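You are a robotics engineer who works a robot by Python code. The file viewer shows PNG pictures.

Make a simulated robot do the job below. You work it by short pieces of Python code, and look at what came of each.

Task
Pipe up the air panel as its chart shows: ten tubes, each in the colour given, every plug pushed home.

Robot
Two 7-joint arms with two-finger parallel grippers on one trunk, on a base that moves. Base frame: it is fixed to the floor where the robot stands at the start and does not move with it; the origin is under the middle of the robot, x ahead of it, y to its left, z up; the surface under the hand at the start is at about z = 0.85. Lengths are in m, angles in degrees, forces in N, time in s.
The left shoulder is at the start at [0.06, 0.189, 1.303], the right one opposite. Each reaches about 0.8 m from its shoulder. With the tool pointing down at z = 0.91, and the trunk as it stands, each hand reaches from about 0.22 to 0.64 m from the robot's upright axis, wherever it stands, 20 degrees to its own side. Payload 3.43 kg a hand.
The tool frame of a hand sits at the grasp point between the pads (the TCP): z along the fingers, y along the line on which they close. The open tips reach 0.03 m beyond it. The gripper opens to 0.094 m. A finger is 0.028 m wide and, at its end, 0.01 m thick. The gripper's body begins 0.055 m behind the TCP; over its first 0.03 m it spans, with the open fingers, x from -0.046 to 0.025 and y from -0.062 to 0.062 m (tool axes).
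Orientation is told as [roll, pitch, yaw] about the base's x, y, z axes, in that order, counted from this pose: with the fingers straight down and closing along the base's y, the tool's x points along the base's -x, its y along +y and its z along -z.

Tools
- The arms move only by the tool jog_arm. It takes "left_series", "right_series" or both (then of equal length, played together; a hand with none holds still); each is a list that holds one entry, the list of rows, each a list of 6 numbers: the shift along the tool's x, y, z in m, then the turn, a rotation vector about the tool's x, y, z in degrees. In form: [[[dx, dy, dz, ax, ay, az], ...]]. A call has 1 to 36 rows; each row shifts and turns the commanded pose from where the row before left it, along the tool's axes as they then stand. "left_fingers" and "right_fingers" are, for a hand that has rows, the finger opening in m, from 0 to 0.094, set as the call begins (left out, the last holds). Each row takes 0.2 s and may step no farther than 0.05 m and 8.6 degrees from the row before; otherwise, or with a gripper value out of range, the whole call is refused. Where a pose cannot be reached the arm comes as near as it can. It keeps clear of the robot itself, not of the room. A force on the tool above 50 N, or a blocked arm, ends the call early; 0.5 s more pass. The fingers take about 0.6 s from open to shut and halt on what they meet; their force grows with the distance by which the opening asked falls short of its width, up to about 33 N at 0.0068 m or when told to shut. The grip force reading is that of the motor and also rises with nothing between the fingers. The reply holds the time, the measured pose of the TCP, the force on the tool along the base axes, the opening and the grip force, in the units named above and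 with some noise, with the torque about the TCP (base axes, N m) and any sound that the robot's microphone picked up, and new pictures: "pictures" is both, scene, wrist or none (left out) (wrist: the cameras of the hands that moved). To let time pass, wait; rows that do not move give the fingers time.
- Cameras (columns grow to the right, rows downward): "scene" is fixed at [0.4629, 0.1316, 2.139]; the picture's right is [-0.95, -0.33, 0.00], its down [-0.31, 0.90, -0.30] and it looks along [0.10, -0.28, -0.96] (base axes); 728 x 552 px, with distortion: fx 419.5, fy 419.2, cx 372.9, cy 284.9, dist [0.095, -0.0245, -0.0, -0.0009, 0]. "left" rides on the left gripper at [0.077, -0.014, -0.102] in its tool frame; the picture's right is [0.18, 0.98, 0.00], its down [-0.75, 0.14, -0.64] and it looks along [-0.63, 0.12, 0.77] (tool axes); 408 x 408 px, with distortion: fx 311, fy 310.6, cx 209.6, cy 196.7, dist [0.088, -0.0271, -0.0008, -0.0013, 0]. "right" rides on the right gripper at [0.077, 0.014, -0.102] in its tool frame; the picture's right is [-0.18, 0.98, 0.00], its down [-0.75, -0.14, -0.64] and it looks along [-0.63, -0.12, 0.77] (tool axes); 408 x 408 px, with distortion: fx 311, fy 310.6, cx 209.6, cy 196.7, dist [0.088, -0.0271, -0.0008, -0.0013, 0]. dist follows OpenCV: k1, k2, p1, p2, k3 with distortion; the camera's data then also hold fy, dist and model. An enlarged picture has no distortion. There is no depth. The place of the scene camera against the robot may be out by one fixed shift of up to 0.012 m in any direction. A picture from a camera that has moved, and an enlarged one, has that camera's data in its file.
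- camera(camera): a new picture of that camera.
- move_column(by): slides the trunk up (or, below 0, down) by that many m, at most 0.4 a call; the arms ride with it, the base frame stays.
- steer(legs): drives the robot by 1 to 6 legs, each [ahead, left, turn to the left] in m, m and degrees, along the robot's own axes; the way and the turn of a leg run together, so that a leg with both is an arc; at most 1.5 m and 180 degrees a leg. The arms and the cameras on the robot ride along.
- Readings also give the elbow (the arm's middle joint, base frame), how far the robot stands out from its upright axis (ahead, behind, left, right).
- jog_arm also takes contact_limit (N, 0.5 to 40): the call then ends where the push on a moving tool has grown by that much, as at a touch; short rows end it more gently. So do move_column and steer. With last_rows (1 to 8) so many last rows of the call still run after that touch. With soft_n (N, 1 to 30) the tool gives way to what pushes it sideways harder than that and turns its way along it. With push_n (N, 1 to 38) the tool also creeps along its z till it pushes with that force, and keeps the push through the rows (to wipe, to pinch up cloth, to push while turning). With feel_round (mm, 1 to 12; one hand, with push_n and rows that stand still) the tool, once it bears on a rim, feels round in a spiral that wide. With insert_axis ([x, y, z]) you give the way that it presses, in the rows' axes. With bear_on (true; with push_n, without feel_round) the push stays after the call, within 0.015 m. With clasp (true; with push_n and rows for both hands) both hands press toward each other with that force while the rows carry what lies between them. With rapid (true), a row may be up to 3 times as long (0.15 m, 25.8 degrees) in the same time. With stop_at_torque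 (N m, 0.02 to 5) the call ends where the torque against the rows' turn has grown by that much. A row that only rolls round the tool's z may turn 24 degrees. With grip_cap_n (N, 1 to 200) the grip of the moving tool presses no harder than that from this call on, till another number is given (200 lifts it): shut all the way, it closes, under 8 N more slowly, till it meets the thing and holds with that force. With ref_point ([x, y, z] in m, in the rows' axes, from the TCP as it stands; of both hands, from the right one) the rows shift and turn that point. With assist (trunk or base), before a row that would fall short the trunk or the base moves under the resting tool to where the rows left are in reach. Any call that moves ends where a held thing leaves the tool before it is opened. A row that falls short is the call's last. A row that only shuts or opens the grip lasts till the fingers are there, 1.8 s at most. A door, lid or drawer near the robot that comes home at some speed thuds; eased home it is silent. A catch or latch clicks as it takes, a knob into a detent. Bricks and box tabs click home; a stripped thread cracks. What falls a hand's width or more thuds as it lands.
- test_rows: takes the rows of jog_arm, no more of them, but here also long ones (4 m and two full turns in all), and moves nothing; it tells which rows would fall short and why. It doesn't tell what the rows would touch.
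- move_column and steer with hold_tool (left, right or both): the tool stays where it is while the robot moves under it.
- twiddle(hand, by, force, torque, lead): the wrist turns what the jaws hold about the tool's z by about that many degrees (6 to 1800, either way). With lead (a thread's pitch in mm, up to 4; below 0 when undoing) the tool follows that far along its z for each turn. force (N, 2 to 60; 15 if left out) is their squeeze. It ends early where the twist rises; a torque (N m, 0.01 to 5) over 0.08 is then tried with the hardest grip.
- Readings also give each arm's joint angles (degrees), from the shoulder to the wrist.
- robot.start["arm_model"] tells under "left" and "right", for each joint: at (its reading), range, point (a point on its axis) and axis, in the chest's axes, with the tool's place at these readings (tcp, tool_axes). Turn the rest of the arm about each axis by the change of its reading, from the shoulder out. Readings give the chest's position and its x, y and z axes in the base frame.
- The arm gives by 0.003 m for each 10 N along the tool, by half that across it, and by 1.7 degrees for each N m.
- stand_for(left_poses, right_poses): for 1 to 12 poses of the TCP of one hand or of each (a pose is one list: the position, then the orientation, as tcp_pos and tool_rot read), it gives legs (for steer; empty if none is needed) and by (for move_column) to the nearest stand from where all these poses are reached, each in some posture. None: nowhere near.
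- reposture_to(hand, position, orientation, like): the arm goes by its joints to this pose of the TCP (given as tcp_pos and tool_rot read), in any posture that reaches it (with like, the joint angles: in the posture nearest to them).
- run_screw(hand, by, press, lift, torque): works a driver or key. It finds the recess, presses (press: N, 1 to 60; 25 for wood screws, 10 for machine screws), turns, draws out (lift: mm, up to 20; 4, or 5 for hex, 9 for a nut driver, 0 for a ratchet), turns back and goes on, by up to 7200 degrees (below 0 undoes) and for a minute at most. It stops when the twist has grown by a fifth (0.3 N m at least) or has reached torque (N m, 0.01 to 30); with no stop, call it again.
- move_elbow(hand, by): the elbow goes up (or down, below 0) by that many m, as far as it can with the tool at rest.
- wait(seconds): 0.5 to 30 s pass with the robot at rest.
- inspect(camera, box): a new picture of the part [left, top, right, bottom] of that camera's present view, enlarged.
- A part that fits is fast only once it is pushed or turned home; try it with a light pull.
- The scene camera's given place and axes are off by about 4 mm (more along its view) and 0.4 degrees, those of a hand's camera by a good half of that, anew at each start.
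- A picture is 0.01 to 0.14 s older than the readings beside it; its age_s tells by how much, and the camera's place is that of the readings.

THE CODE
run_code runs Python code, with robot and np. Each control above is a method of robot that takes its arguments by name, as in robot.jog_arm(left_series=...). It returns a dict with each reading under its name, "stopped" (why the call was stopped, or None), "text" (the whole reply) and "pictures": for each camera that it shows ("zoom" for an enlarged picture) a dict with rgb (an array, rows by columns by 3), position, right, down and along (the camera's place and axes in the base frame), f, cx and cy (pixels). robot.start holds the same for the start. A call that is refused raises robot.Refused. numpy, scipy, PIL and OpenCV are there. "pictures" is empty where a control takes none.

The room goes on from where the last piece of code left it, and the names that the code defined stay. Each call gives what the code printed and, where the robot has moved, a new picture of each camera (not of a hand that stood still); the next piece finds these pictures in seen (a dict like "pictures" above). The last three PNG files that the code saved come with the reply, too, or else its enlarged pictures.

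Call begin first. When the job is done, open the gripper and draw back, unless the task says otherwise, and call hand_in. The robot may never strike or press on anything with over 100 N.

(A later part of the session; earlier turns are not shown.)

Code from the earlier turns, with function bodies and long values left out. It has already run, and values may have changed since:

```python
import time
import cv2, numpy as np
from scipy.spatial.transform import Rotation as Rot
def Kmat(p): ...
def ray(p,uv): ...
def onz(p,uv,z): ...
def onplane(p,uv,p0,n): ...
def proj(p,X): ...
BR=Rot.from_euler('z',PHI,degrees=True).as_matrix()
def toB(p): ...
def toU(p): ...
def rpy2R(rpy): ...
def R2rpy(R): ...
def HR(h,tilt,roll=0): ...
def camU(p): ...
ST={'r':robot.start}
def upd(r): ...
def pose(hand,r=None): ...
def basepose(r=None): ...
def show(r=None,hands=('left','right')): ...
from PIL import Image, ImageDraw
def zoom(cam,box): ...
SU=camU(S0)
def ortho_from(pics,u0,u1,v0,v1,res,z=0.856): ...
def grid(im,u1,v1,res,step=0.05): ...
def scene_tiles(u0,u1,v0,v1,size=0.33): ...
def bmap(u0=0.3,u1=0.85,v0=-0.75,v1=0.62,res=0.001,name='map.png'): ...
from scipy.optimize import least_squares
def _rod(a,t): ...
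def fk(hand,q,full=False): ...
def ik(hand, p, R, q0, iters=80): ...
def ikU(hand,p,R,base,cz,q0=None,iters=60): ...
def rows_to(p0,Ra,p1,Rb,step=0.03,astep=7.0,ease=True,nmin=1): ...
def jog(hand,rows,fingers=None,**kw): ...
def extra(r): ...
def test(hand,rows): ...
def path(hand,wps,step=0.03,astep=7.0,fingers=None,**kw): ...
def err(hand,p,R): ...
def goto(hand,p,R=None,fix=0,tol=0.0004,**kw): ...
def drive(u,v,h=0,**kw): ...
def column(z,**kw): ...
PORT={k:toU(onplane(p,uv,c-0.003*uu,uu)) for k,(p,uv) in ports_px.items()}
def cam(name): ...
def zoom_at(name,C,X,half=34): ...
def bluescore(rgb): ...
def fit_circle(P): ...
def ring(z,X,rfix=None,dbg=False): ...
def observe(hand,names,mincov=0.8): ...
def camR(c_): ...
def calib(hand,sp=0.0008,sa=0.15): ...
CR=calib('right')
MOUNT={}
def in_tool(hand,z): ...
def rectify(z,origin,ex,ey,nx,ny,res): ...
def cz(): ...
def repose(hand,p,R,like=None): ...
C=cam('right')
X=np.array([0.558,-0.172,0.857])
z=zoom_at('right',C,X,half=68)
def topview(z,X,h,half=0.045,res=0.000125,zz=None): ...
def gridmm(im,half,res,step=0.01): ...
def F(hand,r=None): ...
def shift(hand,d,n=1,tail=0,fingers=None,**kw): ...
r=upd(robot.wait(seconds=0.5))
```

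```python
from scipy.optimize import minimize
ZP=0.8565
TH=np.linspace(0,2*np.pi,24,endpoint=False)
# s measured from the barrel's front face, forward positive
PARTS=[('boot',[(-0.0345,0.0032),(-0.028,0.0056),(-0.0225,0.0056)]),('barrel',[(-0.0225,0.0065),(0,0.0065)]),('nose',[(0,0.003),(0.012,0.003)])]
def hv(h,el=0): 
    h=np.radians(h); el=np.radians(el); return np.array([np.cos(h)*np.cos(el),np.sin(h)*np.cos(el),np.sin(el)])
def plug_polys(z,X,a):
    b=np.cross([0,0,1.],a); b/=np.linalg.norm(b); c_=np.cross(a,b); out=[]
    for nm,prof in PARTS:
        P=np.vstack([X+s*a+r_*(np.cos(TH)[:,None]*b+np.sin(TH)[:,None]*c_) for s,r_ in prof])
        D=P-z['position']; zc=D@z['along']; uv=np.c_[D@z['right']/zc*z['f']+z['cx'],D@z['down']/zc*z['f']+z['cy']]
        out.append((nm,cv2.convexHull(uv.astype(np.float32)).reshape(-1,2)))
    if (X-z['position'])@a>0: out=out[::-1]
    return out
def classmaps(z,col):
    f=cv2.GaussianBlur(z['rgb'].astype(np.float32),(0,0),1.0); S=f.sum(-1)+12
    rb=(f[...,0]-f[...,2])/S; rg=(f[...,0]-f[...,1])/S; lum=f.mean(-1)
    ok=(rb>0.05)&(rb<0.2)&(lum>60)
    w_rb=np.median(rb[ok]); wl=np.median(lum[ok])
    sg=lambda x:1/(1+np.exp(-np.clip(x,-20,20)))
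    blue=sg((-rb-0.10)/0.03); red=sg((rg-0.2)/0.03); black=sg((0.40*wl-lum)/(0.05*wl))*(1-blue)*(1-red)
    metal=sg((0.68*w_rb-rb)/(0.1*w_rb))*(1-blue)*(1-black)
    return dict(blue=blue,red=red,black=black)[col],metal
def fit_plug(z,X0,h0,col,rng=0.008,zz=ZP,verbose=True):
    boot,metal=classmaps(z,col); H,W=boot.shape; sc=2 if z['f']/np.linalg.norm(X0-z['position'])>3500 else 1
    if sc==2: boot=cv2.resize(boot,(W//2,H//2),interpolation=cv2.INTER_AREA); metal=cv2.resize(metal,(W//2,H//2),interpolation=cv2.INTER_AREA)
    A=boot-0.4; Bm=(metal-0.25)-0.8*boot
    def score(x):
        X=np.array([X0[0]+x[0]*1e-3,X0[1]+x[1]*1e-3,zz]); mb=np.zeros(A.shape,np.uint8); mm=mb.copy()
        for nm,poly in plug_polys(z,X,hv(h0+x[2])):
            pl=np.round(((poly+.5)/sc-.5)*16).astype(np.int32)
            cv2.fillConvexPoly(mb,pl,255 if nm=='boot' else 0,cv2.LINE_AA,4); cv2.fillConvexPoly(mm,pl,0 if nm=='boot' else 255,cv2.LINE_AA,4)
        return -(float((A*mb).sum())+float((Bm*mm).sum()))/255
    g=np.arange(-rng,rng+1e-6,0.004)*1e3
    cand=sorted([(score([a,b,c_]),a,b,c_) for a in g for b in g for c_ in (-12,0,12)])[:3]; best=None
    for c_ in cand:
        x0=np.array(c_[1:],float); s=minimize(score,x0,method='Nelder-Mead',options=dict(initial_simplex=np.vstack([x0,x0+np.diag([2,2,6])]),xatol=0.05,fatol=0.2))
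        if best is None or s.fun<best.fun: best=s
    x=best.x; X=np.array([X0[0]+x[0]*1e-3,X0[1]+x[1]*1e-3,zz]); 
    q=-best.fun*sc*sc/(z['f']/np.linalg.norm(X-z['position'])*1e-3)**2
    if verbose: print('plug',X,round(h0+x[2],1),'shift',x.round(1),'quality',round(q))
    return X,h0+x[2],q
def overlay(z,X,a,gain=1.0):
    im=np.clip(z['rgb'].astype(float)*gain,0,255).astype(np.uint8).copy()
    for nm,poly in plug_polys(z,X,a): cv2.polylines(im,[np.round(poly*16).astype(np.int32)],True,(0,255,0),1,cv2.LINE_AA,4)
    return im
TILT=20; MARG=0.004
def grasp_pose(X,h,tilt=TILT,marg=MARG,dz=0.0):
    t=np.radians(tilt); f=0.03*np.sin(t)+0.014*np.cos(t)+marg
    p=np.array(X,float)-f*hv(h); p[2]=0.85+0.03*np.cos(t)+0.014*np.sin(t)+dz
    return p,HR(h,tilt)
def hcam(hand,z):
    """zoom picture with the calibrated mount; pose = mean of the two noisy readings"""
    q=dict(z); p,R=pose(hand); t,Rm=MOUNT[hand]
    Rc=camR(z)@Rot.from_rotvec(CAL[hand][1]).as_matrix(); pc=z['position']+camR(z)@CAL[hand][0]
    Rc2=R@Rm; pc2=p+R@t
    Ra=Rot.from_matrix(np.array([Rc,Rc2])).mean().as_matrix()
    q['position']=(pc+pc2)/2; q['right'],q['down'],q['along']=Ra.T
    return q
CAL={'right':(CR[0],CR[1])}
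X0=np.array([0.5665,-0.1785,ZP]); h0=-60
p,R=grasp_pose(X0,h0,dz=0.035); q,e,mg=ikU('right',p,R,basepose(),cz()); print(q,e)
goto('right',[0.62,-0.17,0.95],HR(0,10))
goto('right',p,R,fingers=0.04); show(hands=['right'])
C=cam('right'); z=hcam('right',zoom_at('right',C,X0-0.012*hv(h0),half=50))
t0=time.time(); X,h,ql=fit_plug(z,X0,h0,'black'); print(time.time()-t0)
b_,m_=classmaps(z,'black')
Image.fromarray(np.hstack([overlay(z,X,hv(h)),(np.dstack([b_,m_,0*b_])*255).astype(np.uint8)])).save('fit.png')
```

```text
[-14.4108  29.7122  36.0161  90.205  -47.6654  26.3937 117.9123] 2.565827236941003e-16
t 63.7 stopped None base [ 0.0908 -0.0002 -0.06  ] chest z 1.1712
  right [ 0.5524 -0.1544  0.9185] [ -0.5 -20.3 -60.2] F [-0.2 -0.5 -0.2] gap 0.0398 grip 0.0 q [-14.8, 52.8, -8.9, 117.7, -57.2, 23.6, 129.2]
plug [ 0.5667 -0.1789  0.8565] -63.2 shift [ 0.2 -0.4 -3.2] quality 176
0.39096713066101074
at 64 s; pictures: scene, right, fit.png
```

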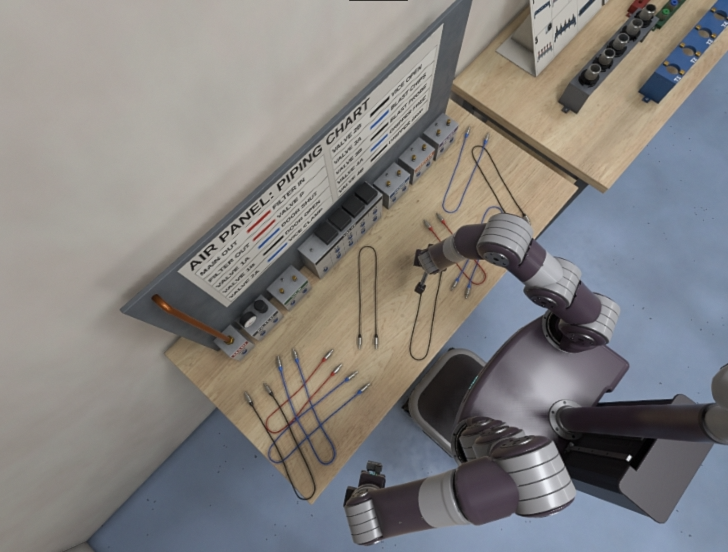

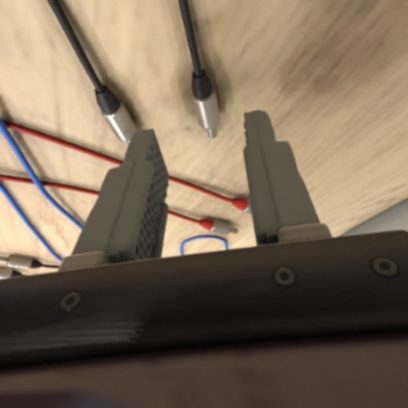

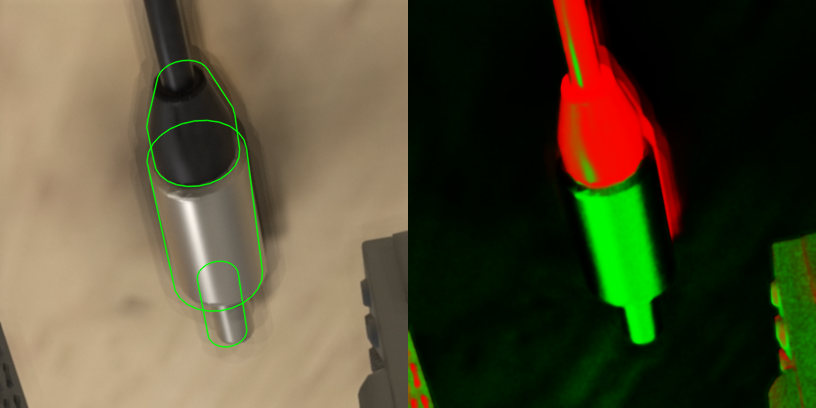

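```python
def jog(hand,rows,fingers=None,quiet=False,**kw):
    a={hand+'_series':[rows]}
    if fingers is not None: a[hand+'_fingers']=float(fingers)
    a.update(kw); r=upd(robot.jog_arm(**a))
    ex=extra(r)
    if r['stopped'] and quiet: ex=ex.replace(r['stopped'],'').strip(' |')
    elif r['stopped'] and r['stopped'] not in ex: print('STOPPED:',r['stopped'])
    if ex: print('NOTE:',ex)
    return r
def poseavg(hand,z):
    t,Rm=MOUNT[hand]; R=camR(z)@Rm.T; return z['position']-R@t,R
def descend_grip(hand,z,X,h,gap=0.032,tilt=TILT,marg=MARG,lift=0.03):
    p0,Ra=poseavg(hand,z); p,R=grasp_pose(X,h,tilt,marg)
    up=np.array([0,0,1.]); pa=p.copy(); pa[2]=max(p0[2]-0.01,p[2]+0.02)
    jog(hand,rows_to(p0,Ra,pa,R,step=0.01)+rows_to(pa,R,p+0.004*up,R,step=0.008),gap)
    r=shift(hand,[0,0,-0.008],n=8,contact_limit=2.5,quiet=True); zt=pose(hand)[0][2]
    print('touch' if r['stopped'] else 'NO TOUCH','z err %.1f mm'%((zt-p[2])*1e3))
    r=jog(hand,[[0]*6]*5,0.0); print('gap',r[hand+'_finger_gap'],'grip',r[hand+'_grip_force'],'F',F(hand).round(1))
    if lift: r=shift(hand,[0,0,lift],n=4,tail=2); print('lifted gap',r[hand+'_finger_gap'],'F',F(hand).round(1))
descend_grip('right',z,X,h)
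zz=in_tool('right',zoom('right',[160,110,250,200]))
t=np.radians(TILT); FW=np.array([-np.cos(t),0,np.sin(t)]); UP=np.array([-np.sin(t),0,-np.cos(t)])
XT=0.0274*FW-0.0265*UP
def polys_tool(z,X,a):
    b=np.array([0,1.,0]); b=b-a*(a@b); b/=np.linalg.norm(b); c_=np.cross(a,b); out=[]
    for nm,prof in PARTS:
        P=np.vstack([X+s*a+r_*(np.cos(TH)[:,None]*b+np.sin(TH)[:,None]*c_) for s,r_ in prof]); out.append(cv2.convexHull(proj(z,P).astype(np.float32)).reshape(-1,2))
    return out
im=np.clip(zz['rgb']*1.3,0,255).astype(np.uint8); im2=im.copy()
for pl in polys_tool(zz,XT,FW): cv2.polylines(im2,[np.round(pl*16).astype(np.int32)],True,(0,255,0),1,cv2.LINE_AA,4)
Image.fromarray(np.hstack([im,im2])).resize((1224,612)).save('held.png')
```

```text
touch z err 0.0 mm
gap 0.0113 grip 33.2 F [0.3 0.5 0.2]
lifted gap 0.0113 F [-0.1 -0.2 -0.1]
at 70 s; pictures: scene, right, held.png
```

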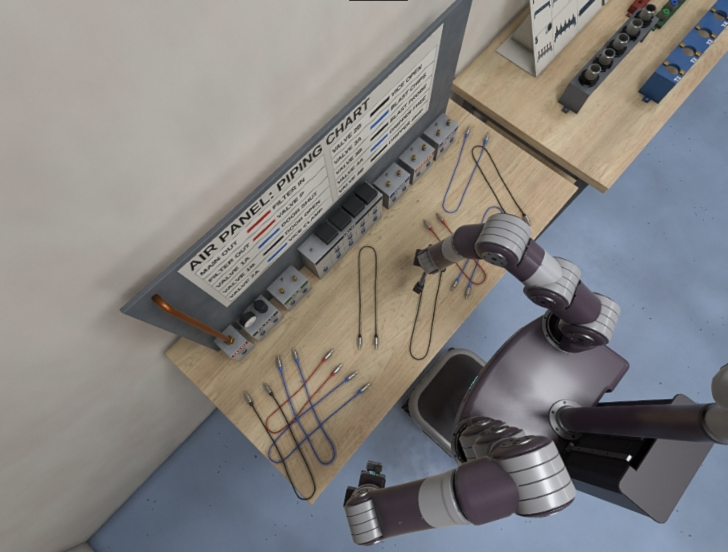

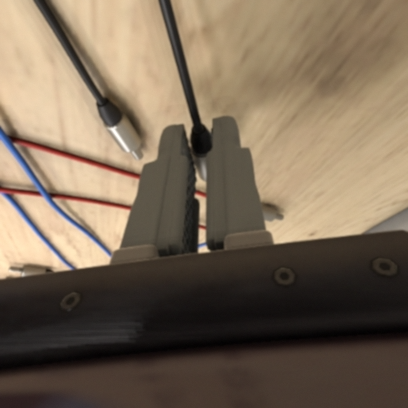

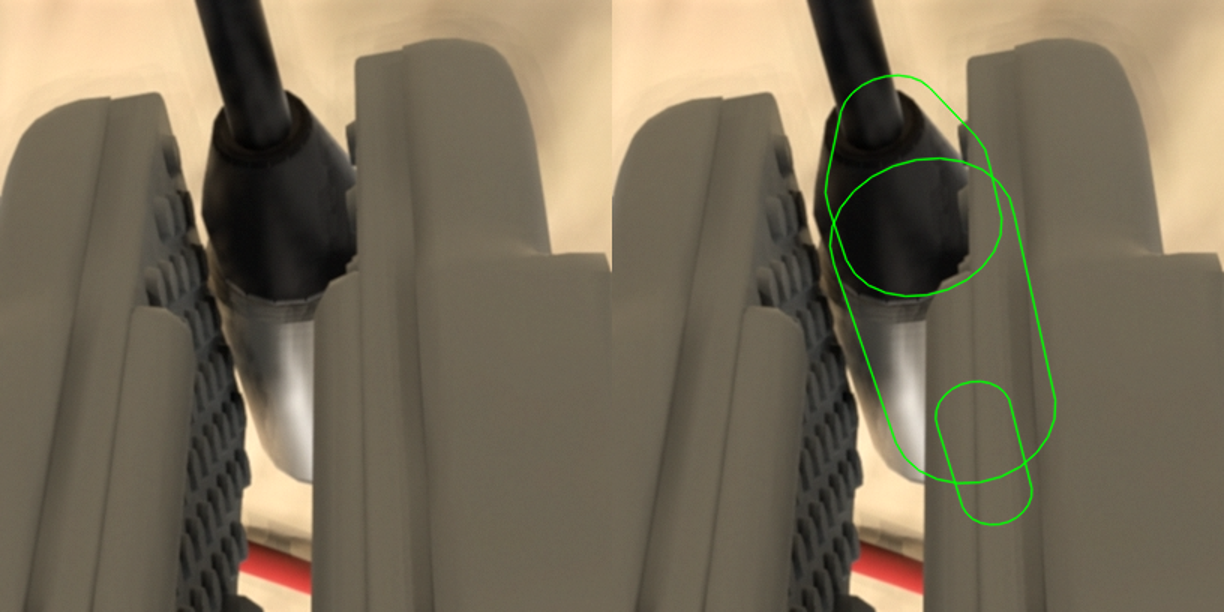

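```python
PORT0=dict(PORT)
for k in PORT: PORT[k]=np.array([0.7805,PORT0[k][1]-0.0012,0.94 if k in('1A','2A','3A','4A') else 0.89])
path('right',[([0.58,-0.15,0.95],HR(-45,TILT)),([0.715,-0.162,0.96],HR(0,TILT))],step=0.02,astep=6); show(hands=['right'])
C=cam('right'); z=hcam('right',zoom_at('right',C,PORT['4B'])); print(ring(z,PORT['4B']))
m=bmap(0.33,0.85,-0.5,0.25)
```

```text
t 73.4 stopped None base [ 0.0908 -0.0002 -0.06  ] chest z 1.1712
  right [ 0.7139 -0.1636  0.9597] [  0.  -20.2   0.2] F [-0.9 -0.  -0.4] gap 0.0113 grip 32.5 q [-2.8, 62.2, -14.5, 89.2, -2.2, 22.8, 4.5]
None
at 73 s; pictures: scene, right, map.png
```

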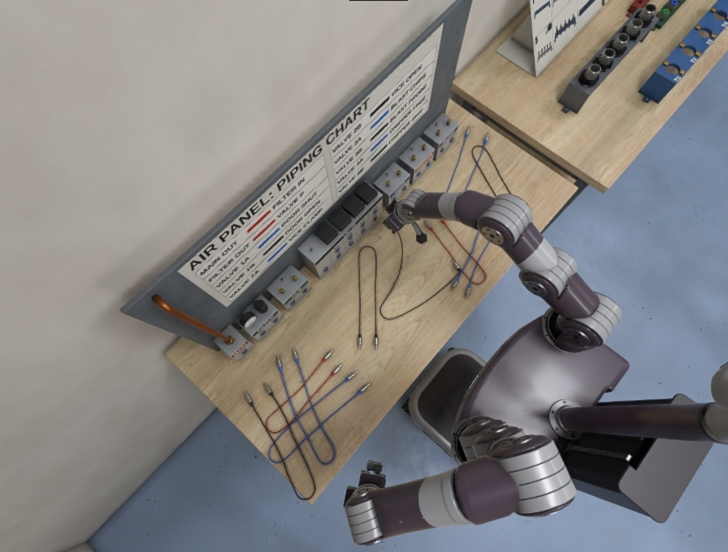

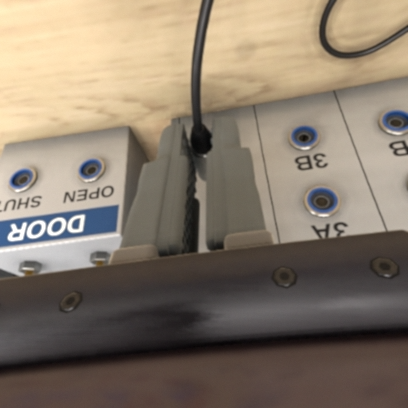

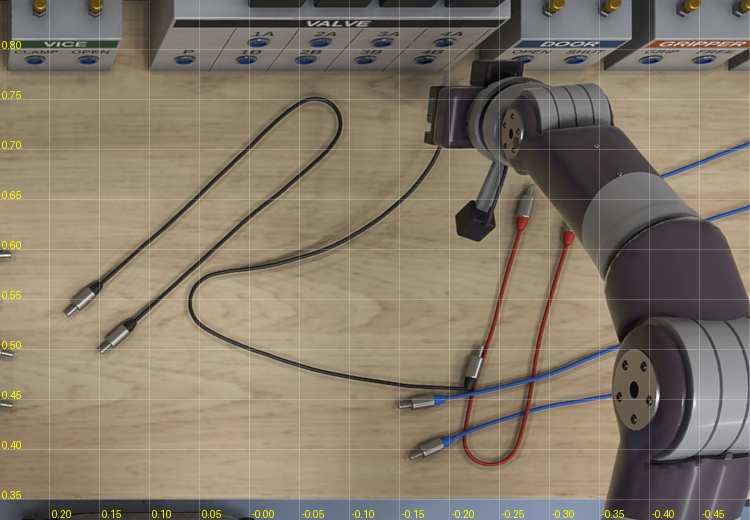

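```python
def scene_at(X,half=60): 
    uv=proj(SU,X); return zoom('scene',[max(0,uv[0]-half),max(0,uv[1]-half*0.758),min(728,uv[0]+half),min(552,uv[1]+half*0.758)])
z=scene_at([0.47,-0.22,0.857]); Image.fromarray(z['rgb'][150:400,240:490]).resize((500,500),Image.BICUBIC).save('a.png')
shift('right',[0,0.04,-0.02],n=4,tail=2)
C=cam('right'); 
for k in ('4B','4A','3B','3A','DOPEN'):
    z=hcam('right',zoom_at('right',C,PORT[k])); print(k,ring(z,PORT[k]),PORT[k])
```

```text
4B None [ 0.7805 -0.1619  0.89  ]
4A None [ 0.7805 -0.1616  0.94  ]
3B (array([ 0.7805, -0.1043,  0.8904]), np.float64(0.008614570579554554), 0.3888888888888889) [ 0.7805 -0.1046  0.89  ]
3A (array([ 0.7805, -0.104 ,  0.9405]), np.float64(0.008283260895165517), 0.25) [ 0.7805 -0.1044  0.94  ]
DOPEN (array([ 0.7805, -0.258 ,  0.8898]), np.float64(0.008678729578605496), 1.0) [ 0.7805 -0.258   0.89  ]
at 75 s; pictures: scene, right, a.png
```

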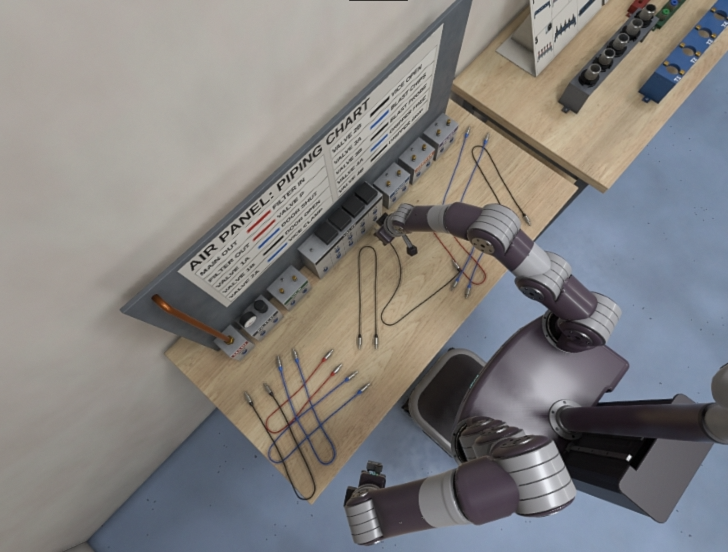

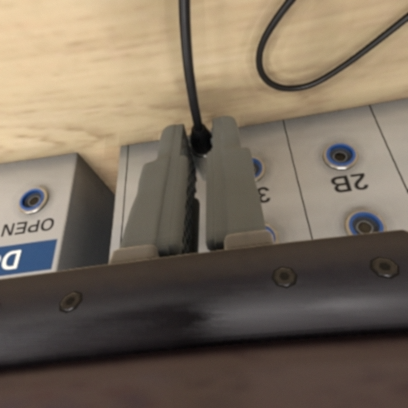

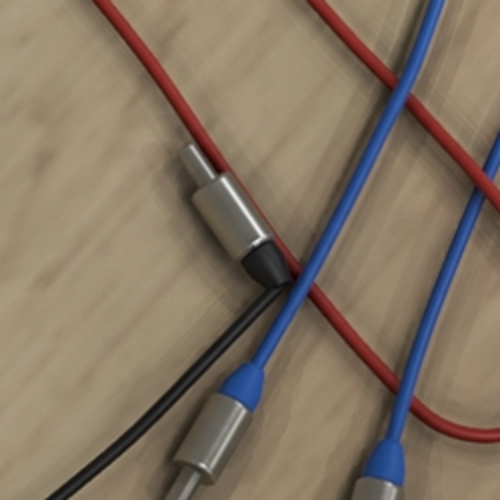

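```python
HOLD={'right':dict(X=XT+np.array([0,-0.0014,0]),a=FW.copy())}
def sight(hand,target=None,mincov=0.45,verbose=True):
    C=cam(hand); offs=[];w=[]; z0=None; msg=''
    for k in PORT:
        if (PORT[k]-C['position'])@C['along']<0.05 or abs(PORT[k][1]-C['position'][1])>0.15: continue
        uv=proj(C,PORT[k])
        if not(15<uv[0]<393 and 15<uv[1]<255): continue
        z=hcam(hand,zoom_at(hand,C,PORT[k])); z0=z; o=ring(z,PORT[k])
        if o is None or o[2]<mincov or np.linalg.norm(o[0]-PORT[k])>0.006: continue
        offs.append(o[0]-PORT[k]); w.append(o[2]**2*(3 if k==target else 1)/(1+(abs(PORT[k][1]-C['position'][1])/0.08)**2))
        msg+=' %s(%.1f,%.1f r%.2f c%.1f)'%(k,offs[-1][1]*1e3,offs[-1][2]*1e3,o[1]*1e3,o[2])
    if verbose: print('rings',msg)
    off=np.average(offs,0,w) if offs else np.zeros(3)
    return off,poseavg(hand,z0),len(offs)
def tcp_for(hand,k,stand,off=0,R=None):
    """TCP pose that puts the nose tip `stand` before the ring's front"""
    R=HR(0,TILT) if R is None else R; H=HOLD[hand]
    return PORT[k]+off-np.array([stand,0,0])-R@(H['X']+0.012*H['a']),R
p,R=tcp_for('right','4B',0.015); goto('right',p,R,step=0.015); show(hands=['right'])
off,(p0,Ra),n=sight('right','4B'); p,R=tcp_for('right','4B',0.006,off); print(p-p0,R2rpy(Ra))
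jog('right',rows_to(p0,Ra,p,R,step=0.005)+[[0]*6]*2)
off,(p0,Ra),n=sight('right','4B'); p,R=tcp_for('right','4B',0.006,off); print(p-p0,R2rpy(Ra)); show(hands=['right'])
z=zoom('right',[150,110,260,220])
```

```text
t 76.1 stopped None base [ 0.0908 -0.0002 -0.06  ] chest z 1.1712
  right [ 0.7267 -0.1597  0.9165] [  0.1 -20.1  -0.3] F [-0.4 -0.1  0.1] gap 0.0113 grip 33.0 q [-3.1, 68.5, -12.8, 83.0, -2.9, 21.2, 5.9]
rings  3B(1.4,0.5 r8.59 c1.0) DOPEN(0.6,0.0 r8.66 c1.0)
[ 0.0092  0.0008 -0.0001] [  0.0523 -20.1018  -0.1666]
rings  3B(1.0,-0.6 r8.64 c1.0) DOPEN(-0.7,-1.3 r8.75 c1.0)
[ 0.0002 -0.0012 -0.0009] [  0.0435 -20.1248  -0.2006]
t 77.3 stopped None base [ 0.0908 -0.0002 -0.06  ] chest z 1.1712
  right [ 0.7349 -0.1585  0.9159] [ -0.  -20.1  -0.3] F [ 0.3  0.  -0.7] gap 0.0113 grip 33.0 q [-3.3, 70.3, -13.4, 79.6, -2.8, 23.4, 5.9]
at 77 s; pictures: scene, right, 217_zoom.png, 218_zoom.png, 219_zoom.png
```

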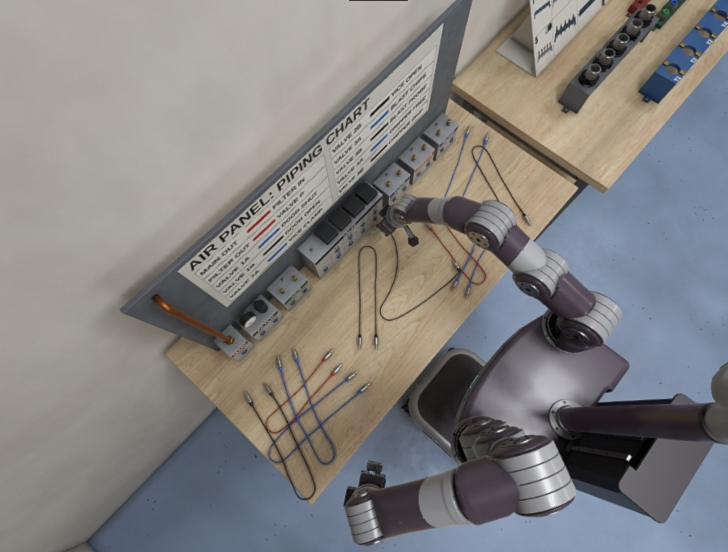

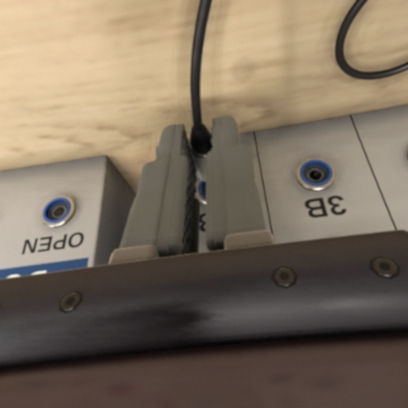

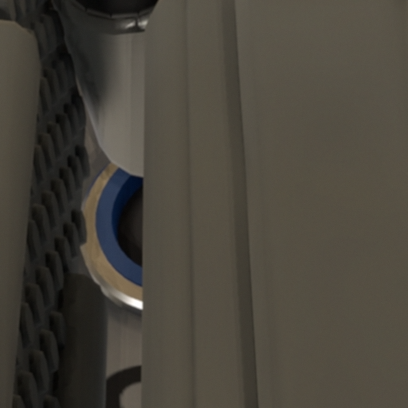

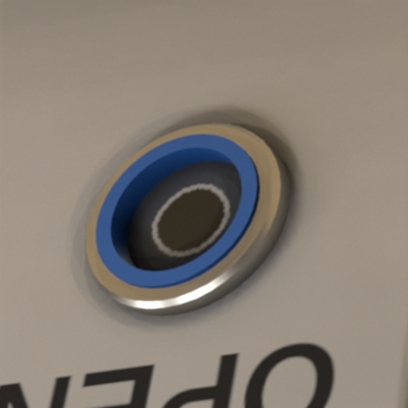

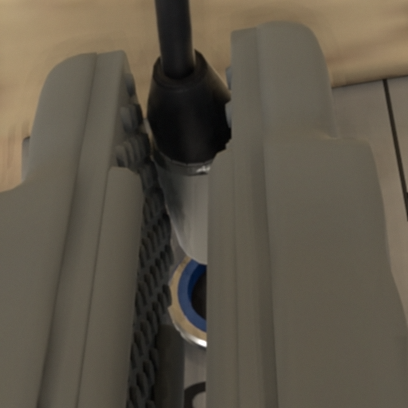

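```python
VN=dict(MAIN=0.4154,FIN=0.3418,FOUT=0.2898,VCLAMP=0.2173,VOPEN=0.1653,P=0.0703,DOPEN=-0.2567,DSHUT=-0.3087,GGRIP=-0.3812,GFREE=-0.4332,BCHIPS=-0.5057,BPROBE=-0.5577)
for i in range(4):
    for s_ in 'AB': VN['%d%s'%(i+1,s_)]=0.0123-0.058*i
for k in PORT: PORT[k]=np.array([0.7795,VN[k]-0.0005,0.9403 if k in('1A','2A','3A','4A') else 0.8903])
RING_R=0.00857
def sight(hand,target=None,mincov=0.4,verbose=True):
    C=cam(hand); ob=[]; z0=None; msg=''
    for k in PORT:
        if (PORT[k]-C['position'])@C['along']<0.05 or abs(PORT[k][1]-C['position'][1])>0.16: continue
        uv=proj(C,PORT[k])
        if not(12<uv[0]<396 and 12<uv[1]<255): continue
        z=hcam(hand,zoom_at(hand,C,PORT[k])); z0=z; o=ring(z,PORT[k])
        if o is None or o[2]<mincov or np.linalg.norm(o[0]-PORT[k])>0.006: continue
        ob.append((k,o)); d=o[0]-PORT[k]; msg+=' %s(%.1f,%.1f r%.2f c%.1f)'%(k,d[1]*1e3,d[2]*1e3,o[1]*1e3,o[2])
    if z0 is None: z0=hcam(hand,zoom(hand,[150,110,260,220]))
    pc=z0['position']
    def res(x):
        Rd=Rot.from_rotvec(x[3:]).as_matrix(); out=list(x[:3]/[0.001,0.002,0.0015])+list(x[3:]/np.radians(0.12))
        for k,o in ob:
            d=Rd@(o[0]-pc); c0=pc+x[:3]; s=(PORT[k][0]-c0[0])/d[0]; X=c0+s*d
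            sg=(0.00015 if o[2]>0.8 else 0.0004)+(0 if k==target else 0.00015)
            out+=list((X-PORT[k])[1:]/sg)+[(o[1]*s/RING_R-1)/(0.006 if o[2]>0.8 else 0.03)]
        return np.array(out)
    s=least_squares(res,np.zeros(6),x_scale=1e-3); x=s.x; Rd=Rot.from_rotvec(x[3:]).as_matrix()
    z1=dict(z0); z1['position']=pc+x[:3]
    for kk in ('right','down','along'): z1[kk]=Rd@z0[kk]
    if verbose: print('rings',msg,'| corr',(x[:3]*1e3).round(1),'cost %.1f'%s.cost)
    return poseavg(hand,z1),len(ob)
(p0,Ra),n=sight('right','4B'); p,R=tcp_for('right','4B',0.004); print(p-p0,R2rpy(Ra))
jog('right',rows_to(p0,Ra,p,R,step=0.005)+[[0]*6]*2)
(p0,Ra),n=sight('right','4B'); print(p-p0)
ua=pose('right')[0]
r=shift('right',[0.020,0,0],n=20,contact_limit=3); print(pose('right')[0]-ua); show(hands=['right'])
(p0,Ra),n=sight('right','4B'); print('nose tip - port',p0+Ra@(HOLD['right']['X']+0.012*FW)-PORT['4B'])
Image.fromarray(zoom('right',[165,120,245,200])['rgb']).save('a.png')
```

```text
rings  3B(0.3,-0.3 r8.59 c1.0) DOPEN(-0.8,-0.9 r8.69 c1.0) | corr [ 0.9 -0.2 -0.1] cost 2.0
[ 0.0003 -0.0018  0.0002] [ -0.0282 -20.1447  -0.0879]
rings  3B(0.6,-0.4 r8.59 c1.0) DOPEN(-0.3,-1.0 r8.68 c1.0) | corr [ 0.8 -0.5  0.1] cost 1.7
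[ 0.0002 -0.0003  0.0003]
NOTE: stopped in row 13 (right hand): the force on the tool changed by as much as was asked; the commanded pose now lies on the row's line, as far along as the tool got
[0.01   0.001  0.0006]
t 81.1 stopped stopped in row 13 (right hand): the force on the tool changed by as much as was asked; the commanded pose now lies on the row's line, as far along as the tool got base [ 0.0908 -0.0002 -0.06  ] chest z 1.1712
  right [ 0.745  -0.159   0.9169] [  0.  -19.5   0. ] F [-1.5  0.  -0.1] gap 0.0113 grip 33.0 q [-3.1, 72.5, -14.1, 75.2, -2.3, 26.9, 5.1]
rings  3B(1.4,0.5 r8.59 c1.0) DOPEN(1.1,-0.1 r8.66 c1.0) | corr [ 0.4 -1.4 -0.5] cost 1.7
nose tip - port [ 0.0051  0.0003 -0.0004]
at 81 s; pictures: scene, right, a.png
```

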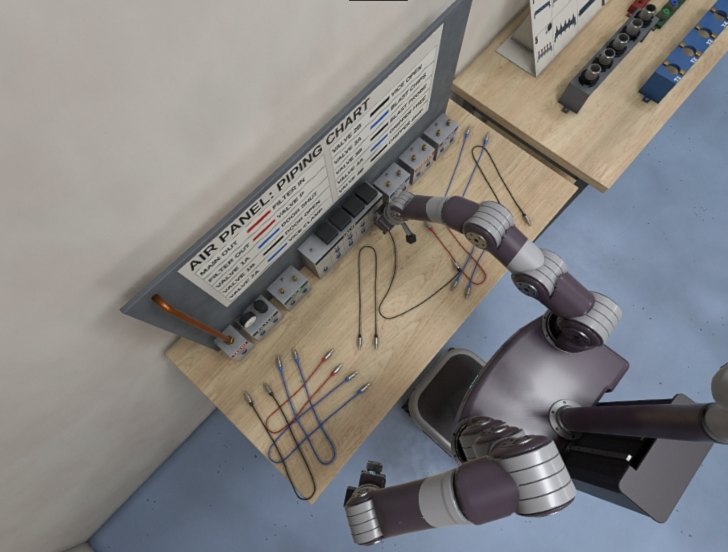

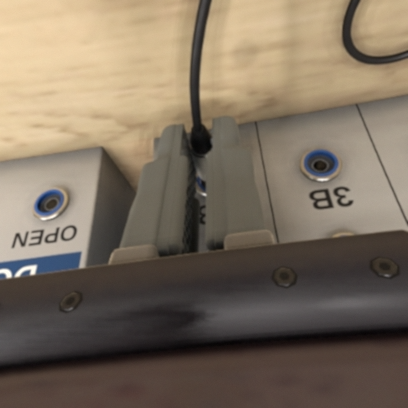

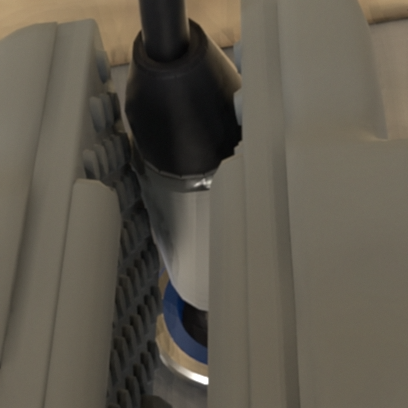

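```python
def nose(hand,k,verbose=False):
    (p0,Ra),n=sight(hand,k,verbose=verbose); H=HOLD[hand]; return (p0+Ra@(H['X']+0.012*H['a'])-PORT[k])*1e3,R2rpy(Ra)
for i in range(12):
    r=shift('right',[0.001,0,0],n=1,tail=3); f=F('right')
    d,o=nose('right','4B'); print(i,'F',f.round(1),'M',toU(r['right_moment']).round(2),'nose',d.round(1),o.round(1),r['right_finger_gap'])
    if f[0]<-18 or abs(f[1])>8 or abs(f[2])>8 or 'click' in r['text']: break
Image.fromarray(zoom('right',[165,120,245,200])['rgb']).save('a.png')
```

```text
0 F [-2.6 -0.8 -2.1] M [ 0.04  0.16 -0.03] nose [ 5.2  0.3 -0.4] [ -0.1 -19.1   0. ] 0.0113
1 F [-4.6 -1.3 -1.1] M [-0.02  0.19 -0.06] nose [ 5.9  0.3 -0.3] [ -0.1 -19.    0.1] 0.0113
2 F [-3.2 -0.9 -0.1] M [-0.02  0.1  -0.05] nose [ 7.6  0.3 -0.3] [ -0.1 -19.3   0. ] 0.0113
3 F [-4.1 -1.1  0.4] M [-0.02  0.11 -0.05] nose [ 8.1  0.3 -0.3] [ -0.1 -19.4   0. ] 0.0113
4 F [-6.  -0.8 -1.3] M [-0.03  0.17  0.  ] nose [ 8.6  0.3 -0.3] [ -0.1 -19.1   0.1] 0.0113
5 F [-5.2 -0.4 -0.8] M [-0.01  0.18 -0.04] nose [ 8.7  0.3 -0.3] [ -0.1 -19.1   0.1] 0.0113
6 F [-6.2 -1.3 -1.1] M [ 0.    0.15 -0.02] nose [ 8.9  0.3 -0.3] [ -0.1 -19.1   0.1] 0.0113
7 F [-8.4 -0.3  0.5] M [-0.    0.24 -0.02] nose [ 9.9  0.3 -0.4] [ -0.2 -19.    0. ] 0.0113
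8 F [-7.9 -0.6  0.1] M [-0.04  0.27 -0.04] nose [ 9.9  0.3 -0.3] [ -0.1 -18.8   0.1] 0.0113
9 F [-10.6  -2.1   0.1] M [-0.04  0.24 -0.08] nose [10.2  0.3 -0.4] [ -0.2 -18.8  -0. ] 0.0113
10 F [-11.1  -0.4   1. ] M [ 0.01  0.26 -0.05] nose [10.7  0.3 -0.4] [ -0.2 -18.8  -0. ] 0.0113
11 F [-12.5  -2.2   0.6] M [-0.03  0.31 -0.07] nose [11.   0.3 -0.4] [ -0.1 -18.7  -0. ] 0.0113
at 92 s; pictures: scene, right, a.png
```

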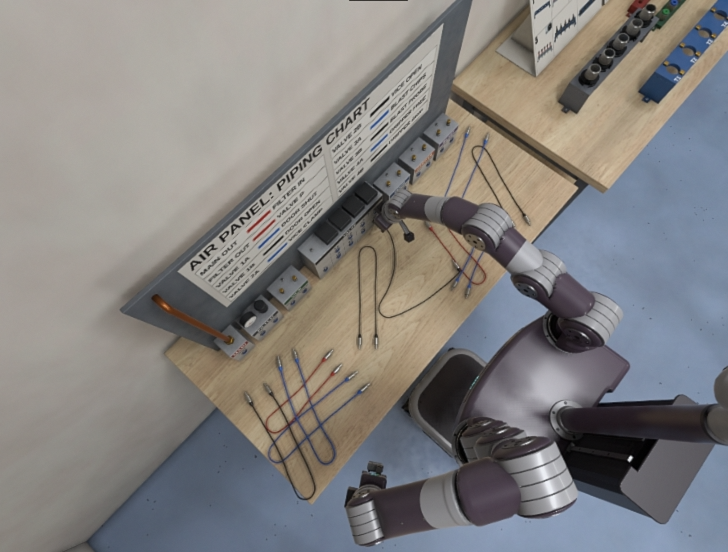

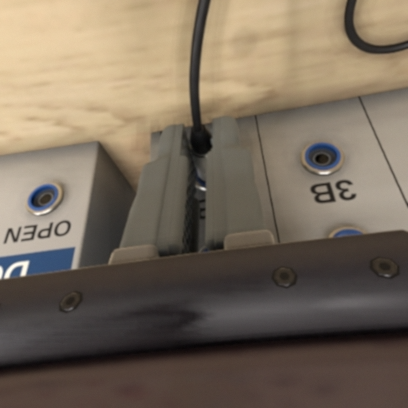

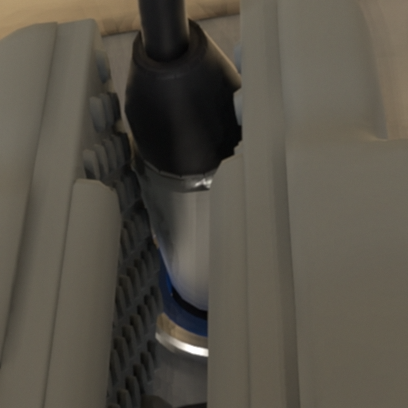

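```python
for i in range(12):
    r=shift('right',[0.001,0,0],n=1,tail=3); f=F('right')
    d,o=nose('right','4B'); print(i,'F',f.round(1),'M',toU(r['right_moment']).round(2),'nose',d.round(1),o.round(1),r['right_finger_gap'])
    if f[0]<-26 or abs(f[1])>8 or abs(f[2])>8 or 'click' in r['text']: break
Image.fromarray(zoom('right',[165,120,245,200])['rgb']).save('a.png')
```

```text
NOTE: heard: snap
0 F [-10.   -2.2  -0.2] M [-0.05  0.21 -0.11] nose [13.9  0.3 -0.5] [ -0.2 -18.9  -0.1] 0.0113
1 F [-9.2 -2.7  0.5] M [-0.08  0.25 -0.03] nose [13.9  0.3 -0.6] [ -0.2 -18.9  -0.1] 0.0113
2 F [-9.4 -1.3 -0.2] M [-0.01  0.24 -0.02] nose [14.5  0.2 -0.5] [ -0.2 -18.8   0.1] 0.0113
3 F [-11.4   0.1   1.2] M [-0.01  0.28 -0.02] nose [15.   0.2 -0.8] [ -0.2 -18.8   0.1] 0.0113
4 F [-13.4  -1.7  -0.4] M [-0.06  0.33 -0.05] nose [15.1  0.2 -0.9] [ -0.2 -18.6   0. ] 0.0113
5 F [-14.4  -0.1  -0.2] M [-0.03  0.36 -0.05] nose [15.2  0.2 -1. ] [ -0.2 -18.4   0.1] 0.0113
6 F [-15.7  -0.8   0. ] M [-0.01  0.43 -0.02] nose [15.5  0.1 -1.5] [ -0.2 -18.3   0. ] 0.0113
7 F [-16.9  -0.5  -0.2] M [-0.02  0.44 -0.02] nose [15.5  0.1 -1.5] [ -0.2 -18.2   0.1] 0.0113
8 F [-17.7   0.3  -1.2] M [ 0.03  0.48 -0.04] nose [17.   0.1 -1.5] [ -0.2 -18.2   0.1] 0.0113
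9 F [-17.2   0.1  -0.7] M [ 0.    0.46 -0.04] nose [18.2  0.1 -1.5] [ -0.2 -18.2   0.1] 0.0113
10 F [-17.7  -1.3  -2.1] M [-0.06 -0.28 -0.13] nose [20.6  0.1 -1.1] [ -0.4 -19.4  -0.1] 0.0114
11 F [-13.2  -1.7  -6.3] M [-0.02  0.23  0.  ] nose [21.7 -0.3 -0.4] [ -0.2 -19.9  -0.2] 0.0113
at 103 s; pictures: scene, right, a.png
```

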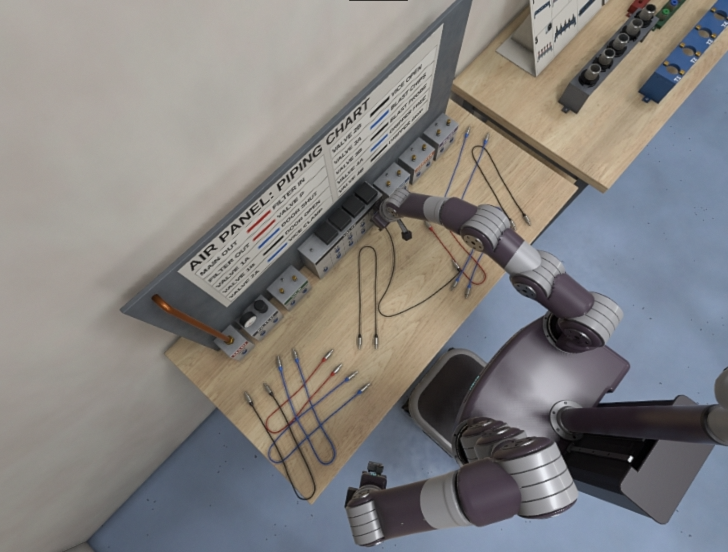

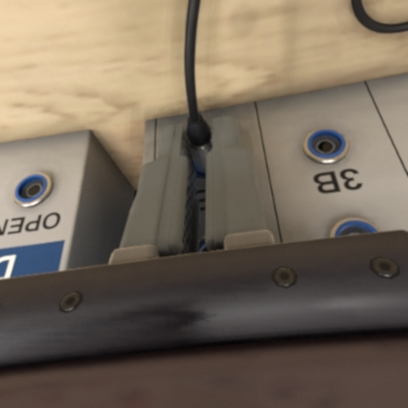

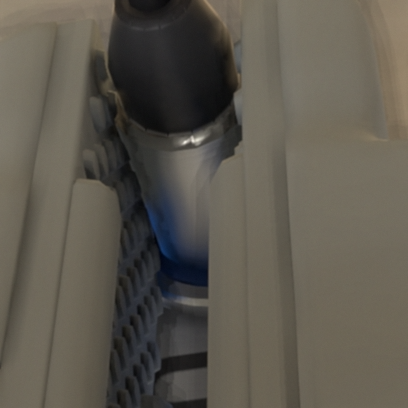

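```python
for i in range(14):
    r=shift('right',[-0.001,0,0],n=1,tail=3); f=F('right')
    d,o=nose('right','4B'); print(i,'F',f.round(1),'nose',d.round(1))
    if f[0]>4: break
r=shift('right',[0.002,0,0],n=1,tail=2); print(F('right'))
r=jog('right',[[0]*6]*3,0.028)
shift('right',[-0.02,0,0.045],n=4,tail=2)
Image.fromarray(zoom('right',[150,70,260,180])['rgb']).save('a.png')
```

```text
0 F [-20.9  -0.3   3.6] nose [21.2  0.  -0.5]
1 F [-16.4  -1.9   1.3] nose [21.2  0.  -0.5]
2 F [-10.4  -1.5  -3.2] nose [21.2  0.  -0.5]
3 F [-4.6 -3.3 -4. ] nose [21.2 -0.  -0.5]
4 F [-13.3  -1.6   4.1] nose [21.2 -0.  -0.6]
5 F [-2.1 -1.7 -3.2] nose [21.1 -0.  -0.5]
6 F [-7.  -0.  -1.9] nose [21.3  0.  -0.6]
7 F [-4.3 -0.7 -1.5] nose [21.2  0.  -0.5]
8 F [ 4.2 -1.4 -3.6] nose [21.2  0.1 -0.5]
[-0.8385  0.192  -3.9   ]
at 116 s; pictures: scene, right, a.png
```

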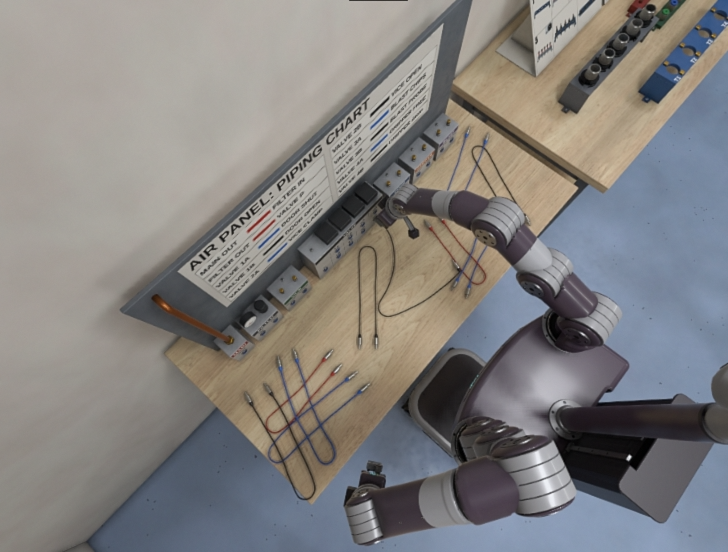

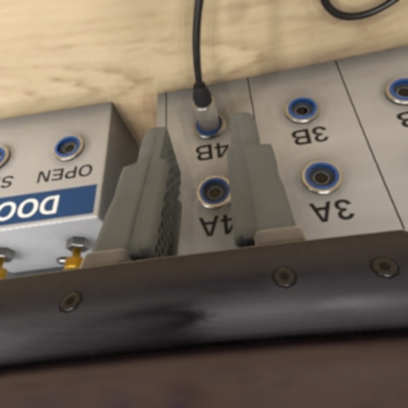

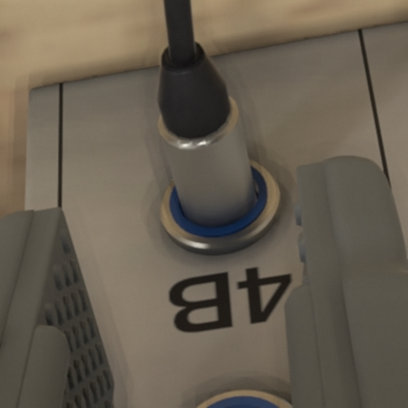

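```python
MARG=0.003
def look_plug(hand,X0,h0,col,tilt=TILT,dz=0.035,gap=0.04,name='fit.png',rng=0.008,move=True):
    X0=np.array([X0[0],X0[1],ZP])
    if move:
        p,R=grasp_pose(X0,h0,tilt,MARG,dz=dz); goto(hand,p,R,fingers=gap)
    C=cam(hand); z=hcam(hand,zoom_at(hand,C,X0-0.012*hv(h0),half=52))
    X,h,ql=fit_plug(z,X0,h0,col,rng=rng); Image.fromarray(overlay(z,X,hv(h),1.15)).save(name)
    return z,X,h,ql
goto('right',[0.58,-0.2,0.97],HR(0,10))
z,X,h,ql=look_plug('right',[0.498,-0.229],-8,'black',tilt=5); show(hands=['right'])
```

```text
plug [ 0.4934 -0.2254  0.8565] -18.1 shift [ -4.6   3.6 -10.1] quality 164
t 118.7 stopped None base [ 0.0908 -0.0002 -0.06  ] chest z 1.1712
  right [ 0.4779 -0.227   0.9184] [ 0.2 -5.3 -8.3] F [-0.4  0.  -0.4] gap 0.0394 grip 0.1 q [6.6, 39.5, 3.9, 128.1, 1.2, 3.0, 0.5]
at 119 s; pictures: scene, right, fit.png
```

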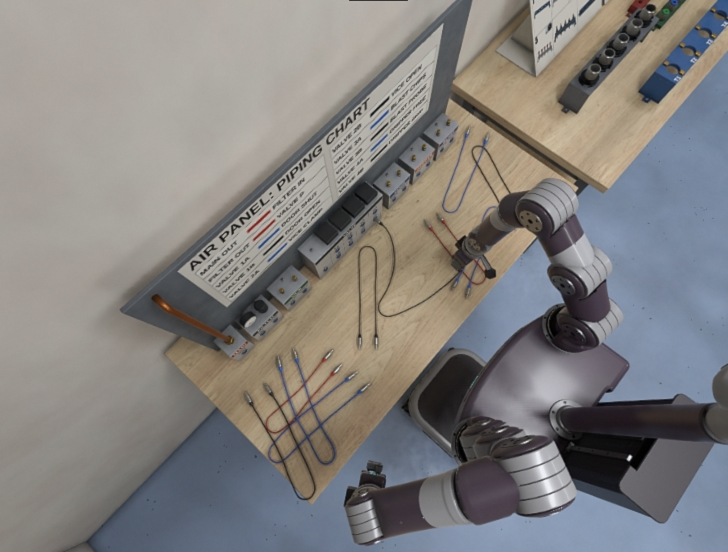

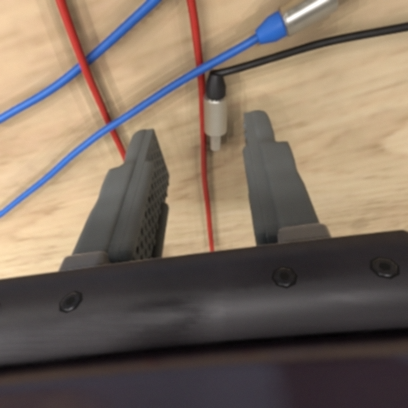

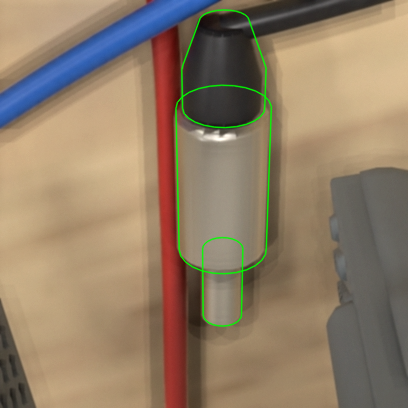

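```python
def shallow_pick(hand,z,X,h,zt=0.0043,gap=0.026,fwd=-0.009):
    p0,Ra=poseavg(hand,z); R=HR(h,0); p=X+fwd*hv(h); p[2]=0.88+zt
    pa=p+[0,0,0.02]
    jog(hand,rows_to(p0,Ra,pa,R,step=0.01)+rows_to(pa,R,p+[0,0,0.003],R,step=0.008),gap)
    r=shift(hand,[0,0,-0.0032],n=6,contact_limit=1.5,quiet=True); print('touch' if r['stopped'] else 'no touch',pose(hand)[0][2]-0.88)
    r=jog(hand,[[0]*6]*5,0.0,grip_cap_n=12); print('gap',r[hand+'_finger_gap'],r[hand+'_grip_force'])
    r=shift(hand,[0,0,0.012],n=3,tail=2); print('gap',r[hand+'_finger_gap'])
shallow_pick('right',z,X,h)
Image.fromarray(zoom('right',[150,90,260,200])['rgb']).save('a.png')
```

```text
no touch 0.0030000000000000027
gap 0.0121 9.9
gap 0.0121
at 126 s; pictures: scene, right, a.png
```

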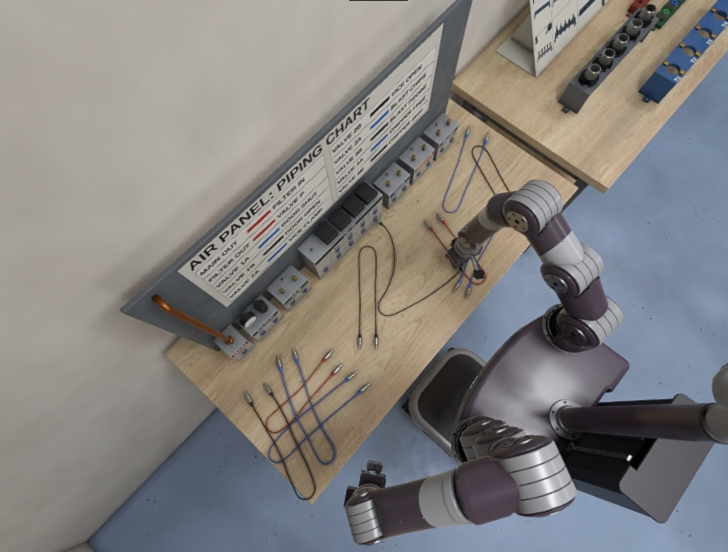

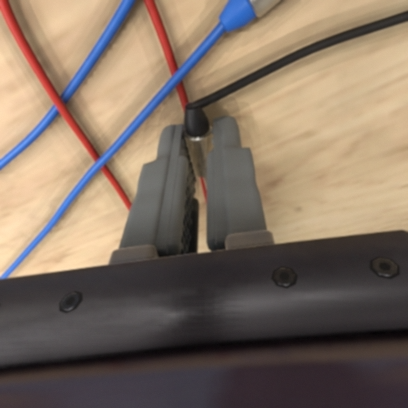

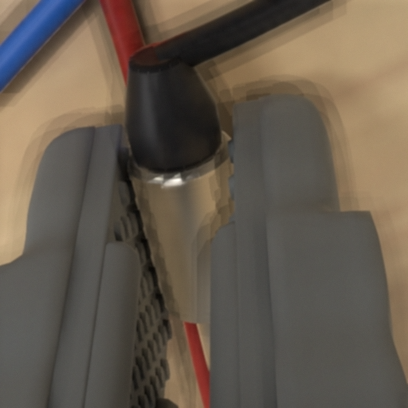

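```python
def set_down(hand,uv,h,zt=0.0043,gap=0.028):
    goto(hand,[uv[0],uv[1],0.88+zt+0.008],HR(h,0),step=0.012,astep=6)
    r=shift(hand,[0,0,-0.012],n=12,contact_limit=1.5,quiet=True); print('touch' if r['stopped'] else 'no touch',round(pose(hand)[0][2]-0.88,4))
    jog(hand,[[0]*6]*2,0.017,grip_cap_n=200); jog(hand,[[0]*6]*2,gap)
    shift(hand,[0,0,0.03],n=2)
set_down('right',[0.515,-0.175],-65)
z,X,h,ql=look_plug('right',np.array([0.515,-0.175,0])+0.009*hv(-65),-65,'black'); show(hands=['right'])
```

```text
no touch 0.0012
plug [ 0.5169 -0.1838  0.8565] -61.6 shift [-1.9 -0.7  3.4] quality 180
t 134.1 stopped None base [ 0.0908 -0.0002 -0.06  ] chest z 1.1712
  right [ 0.5061 -0.1582  0.919 ] [ -0.4 -20.4 -64.8] F [-0.4 -0.1  0.1] gap 0.0404 grip 0.1 q [-16.2, 37.8, 14.2, 114.7, -64.1, 22.4, 143.0]
at 134 s; pictures: scene, right, fit.png
```

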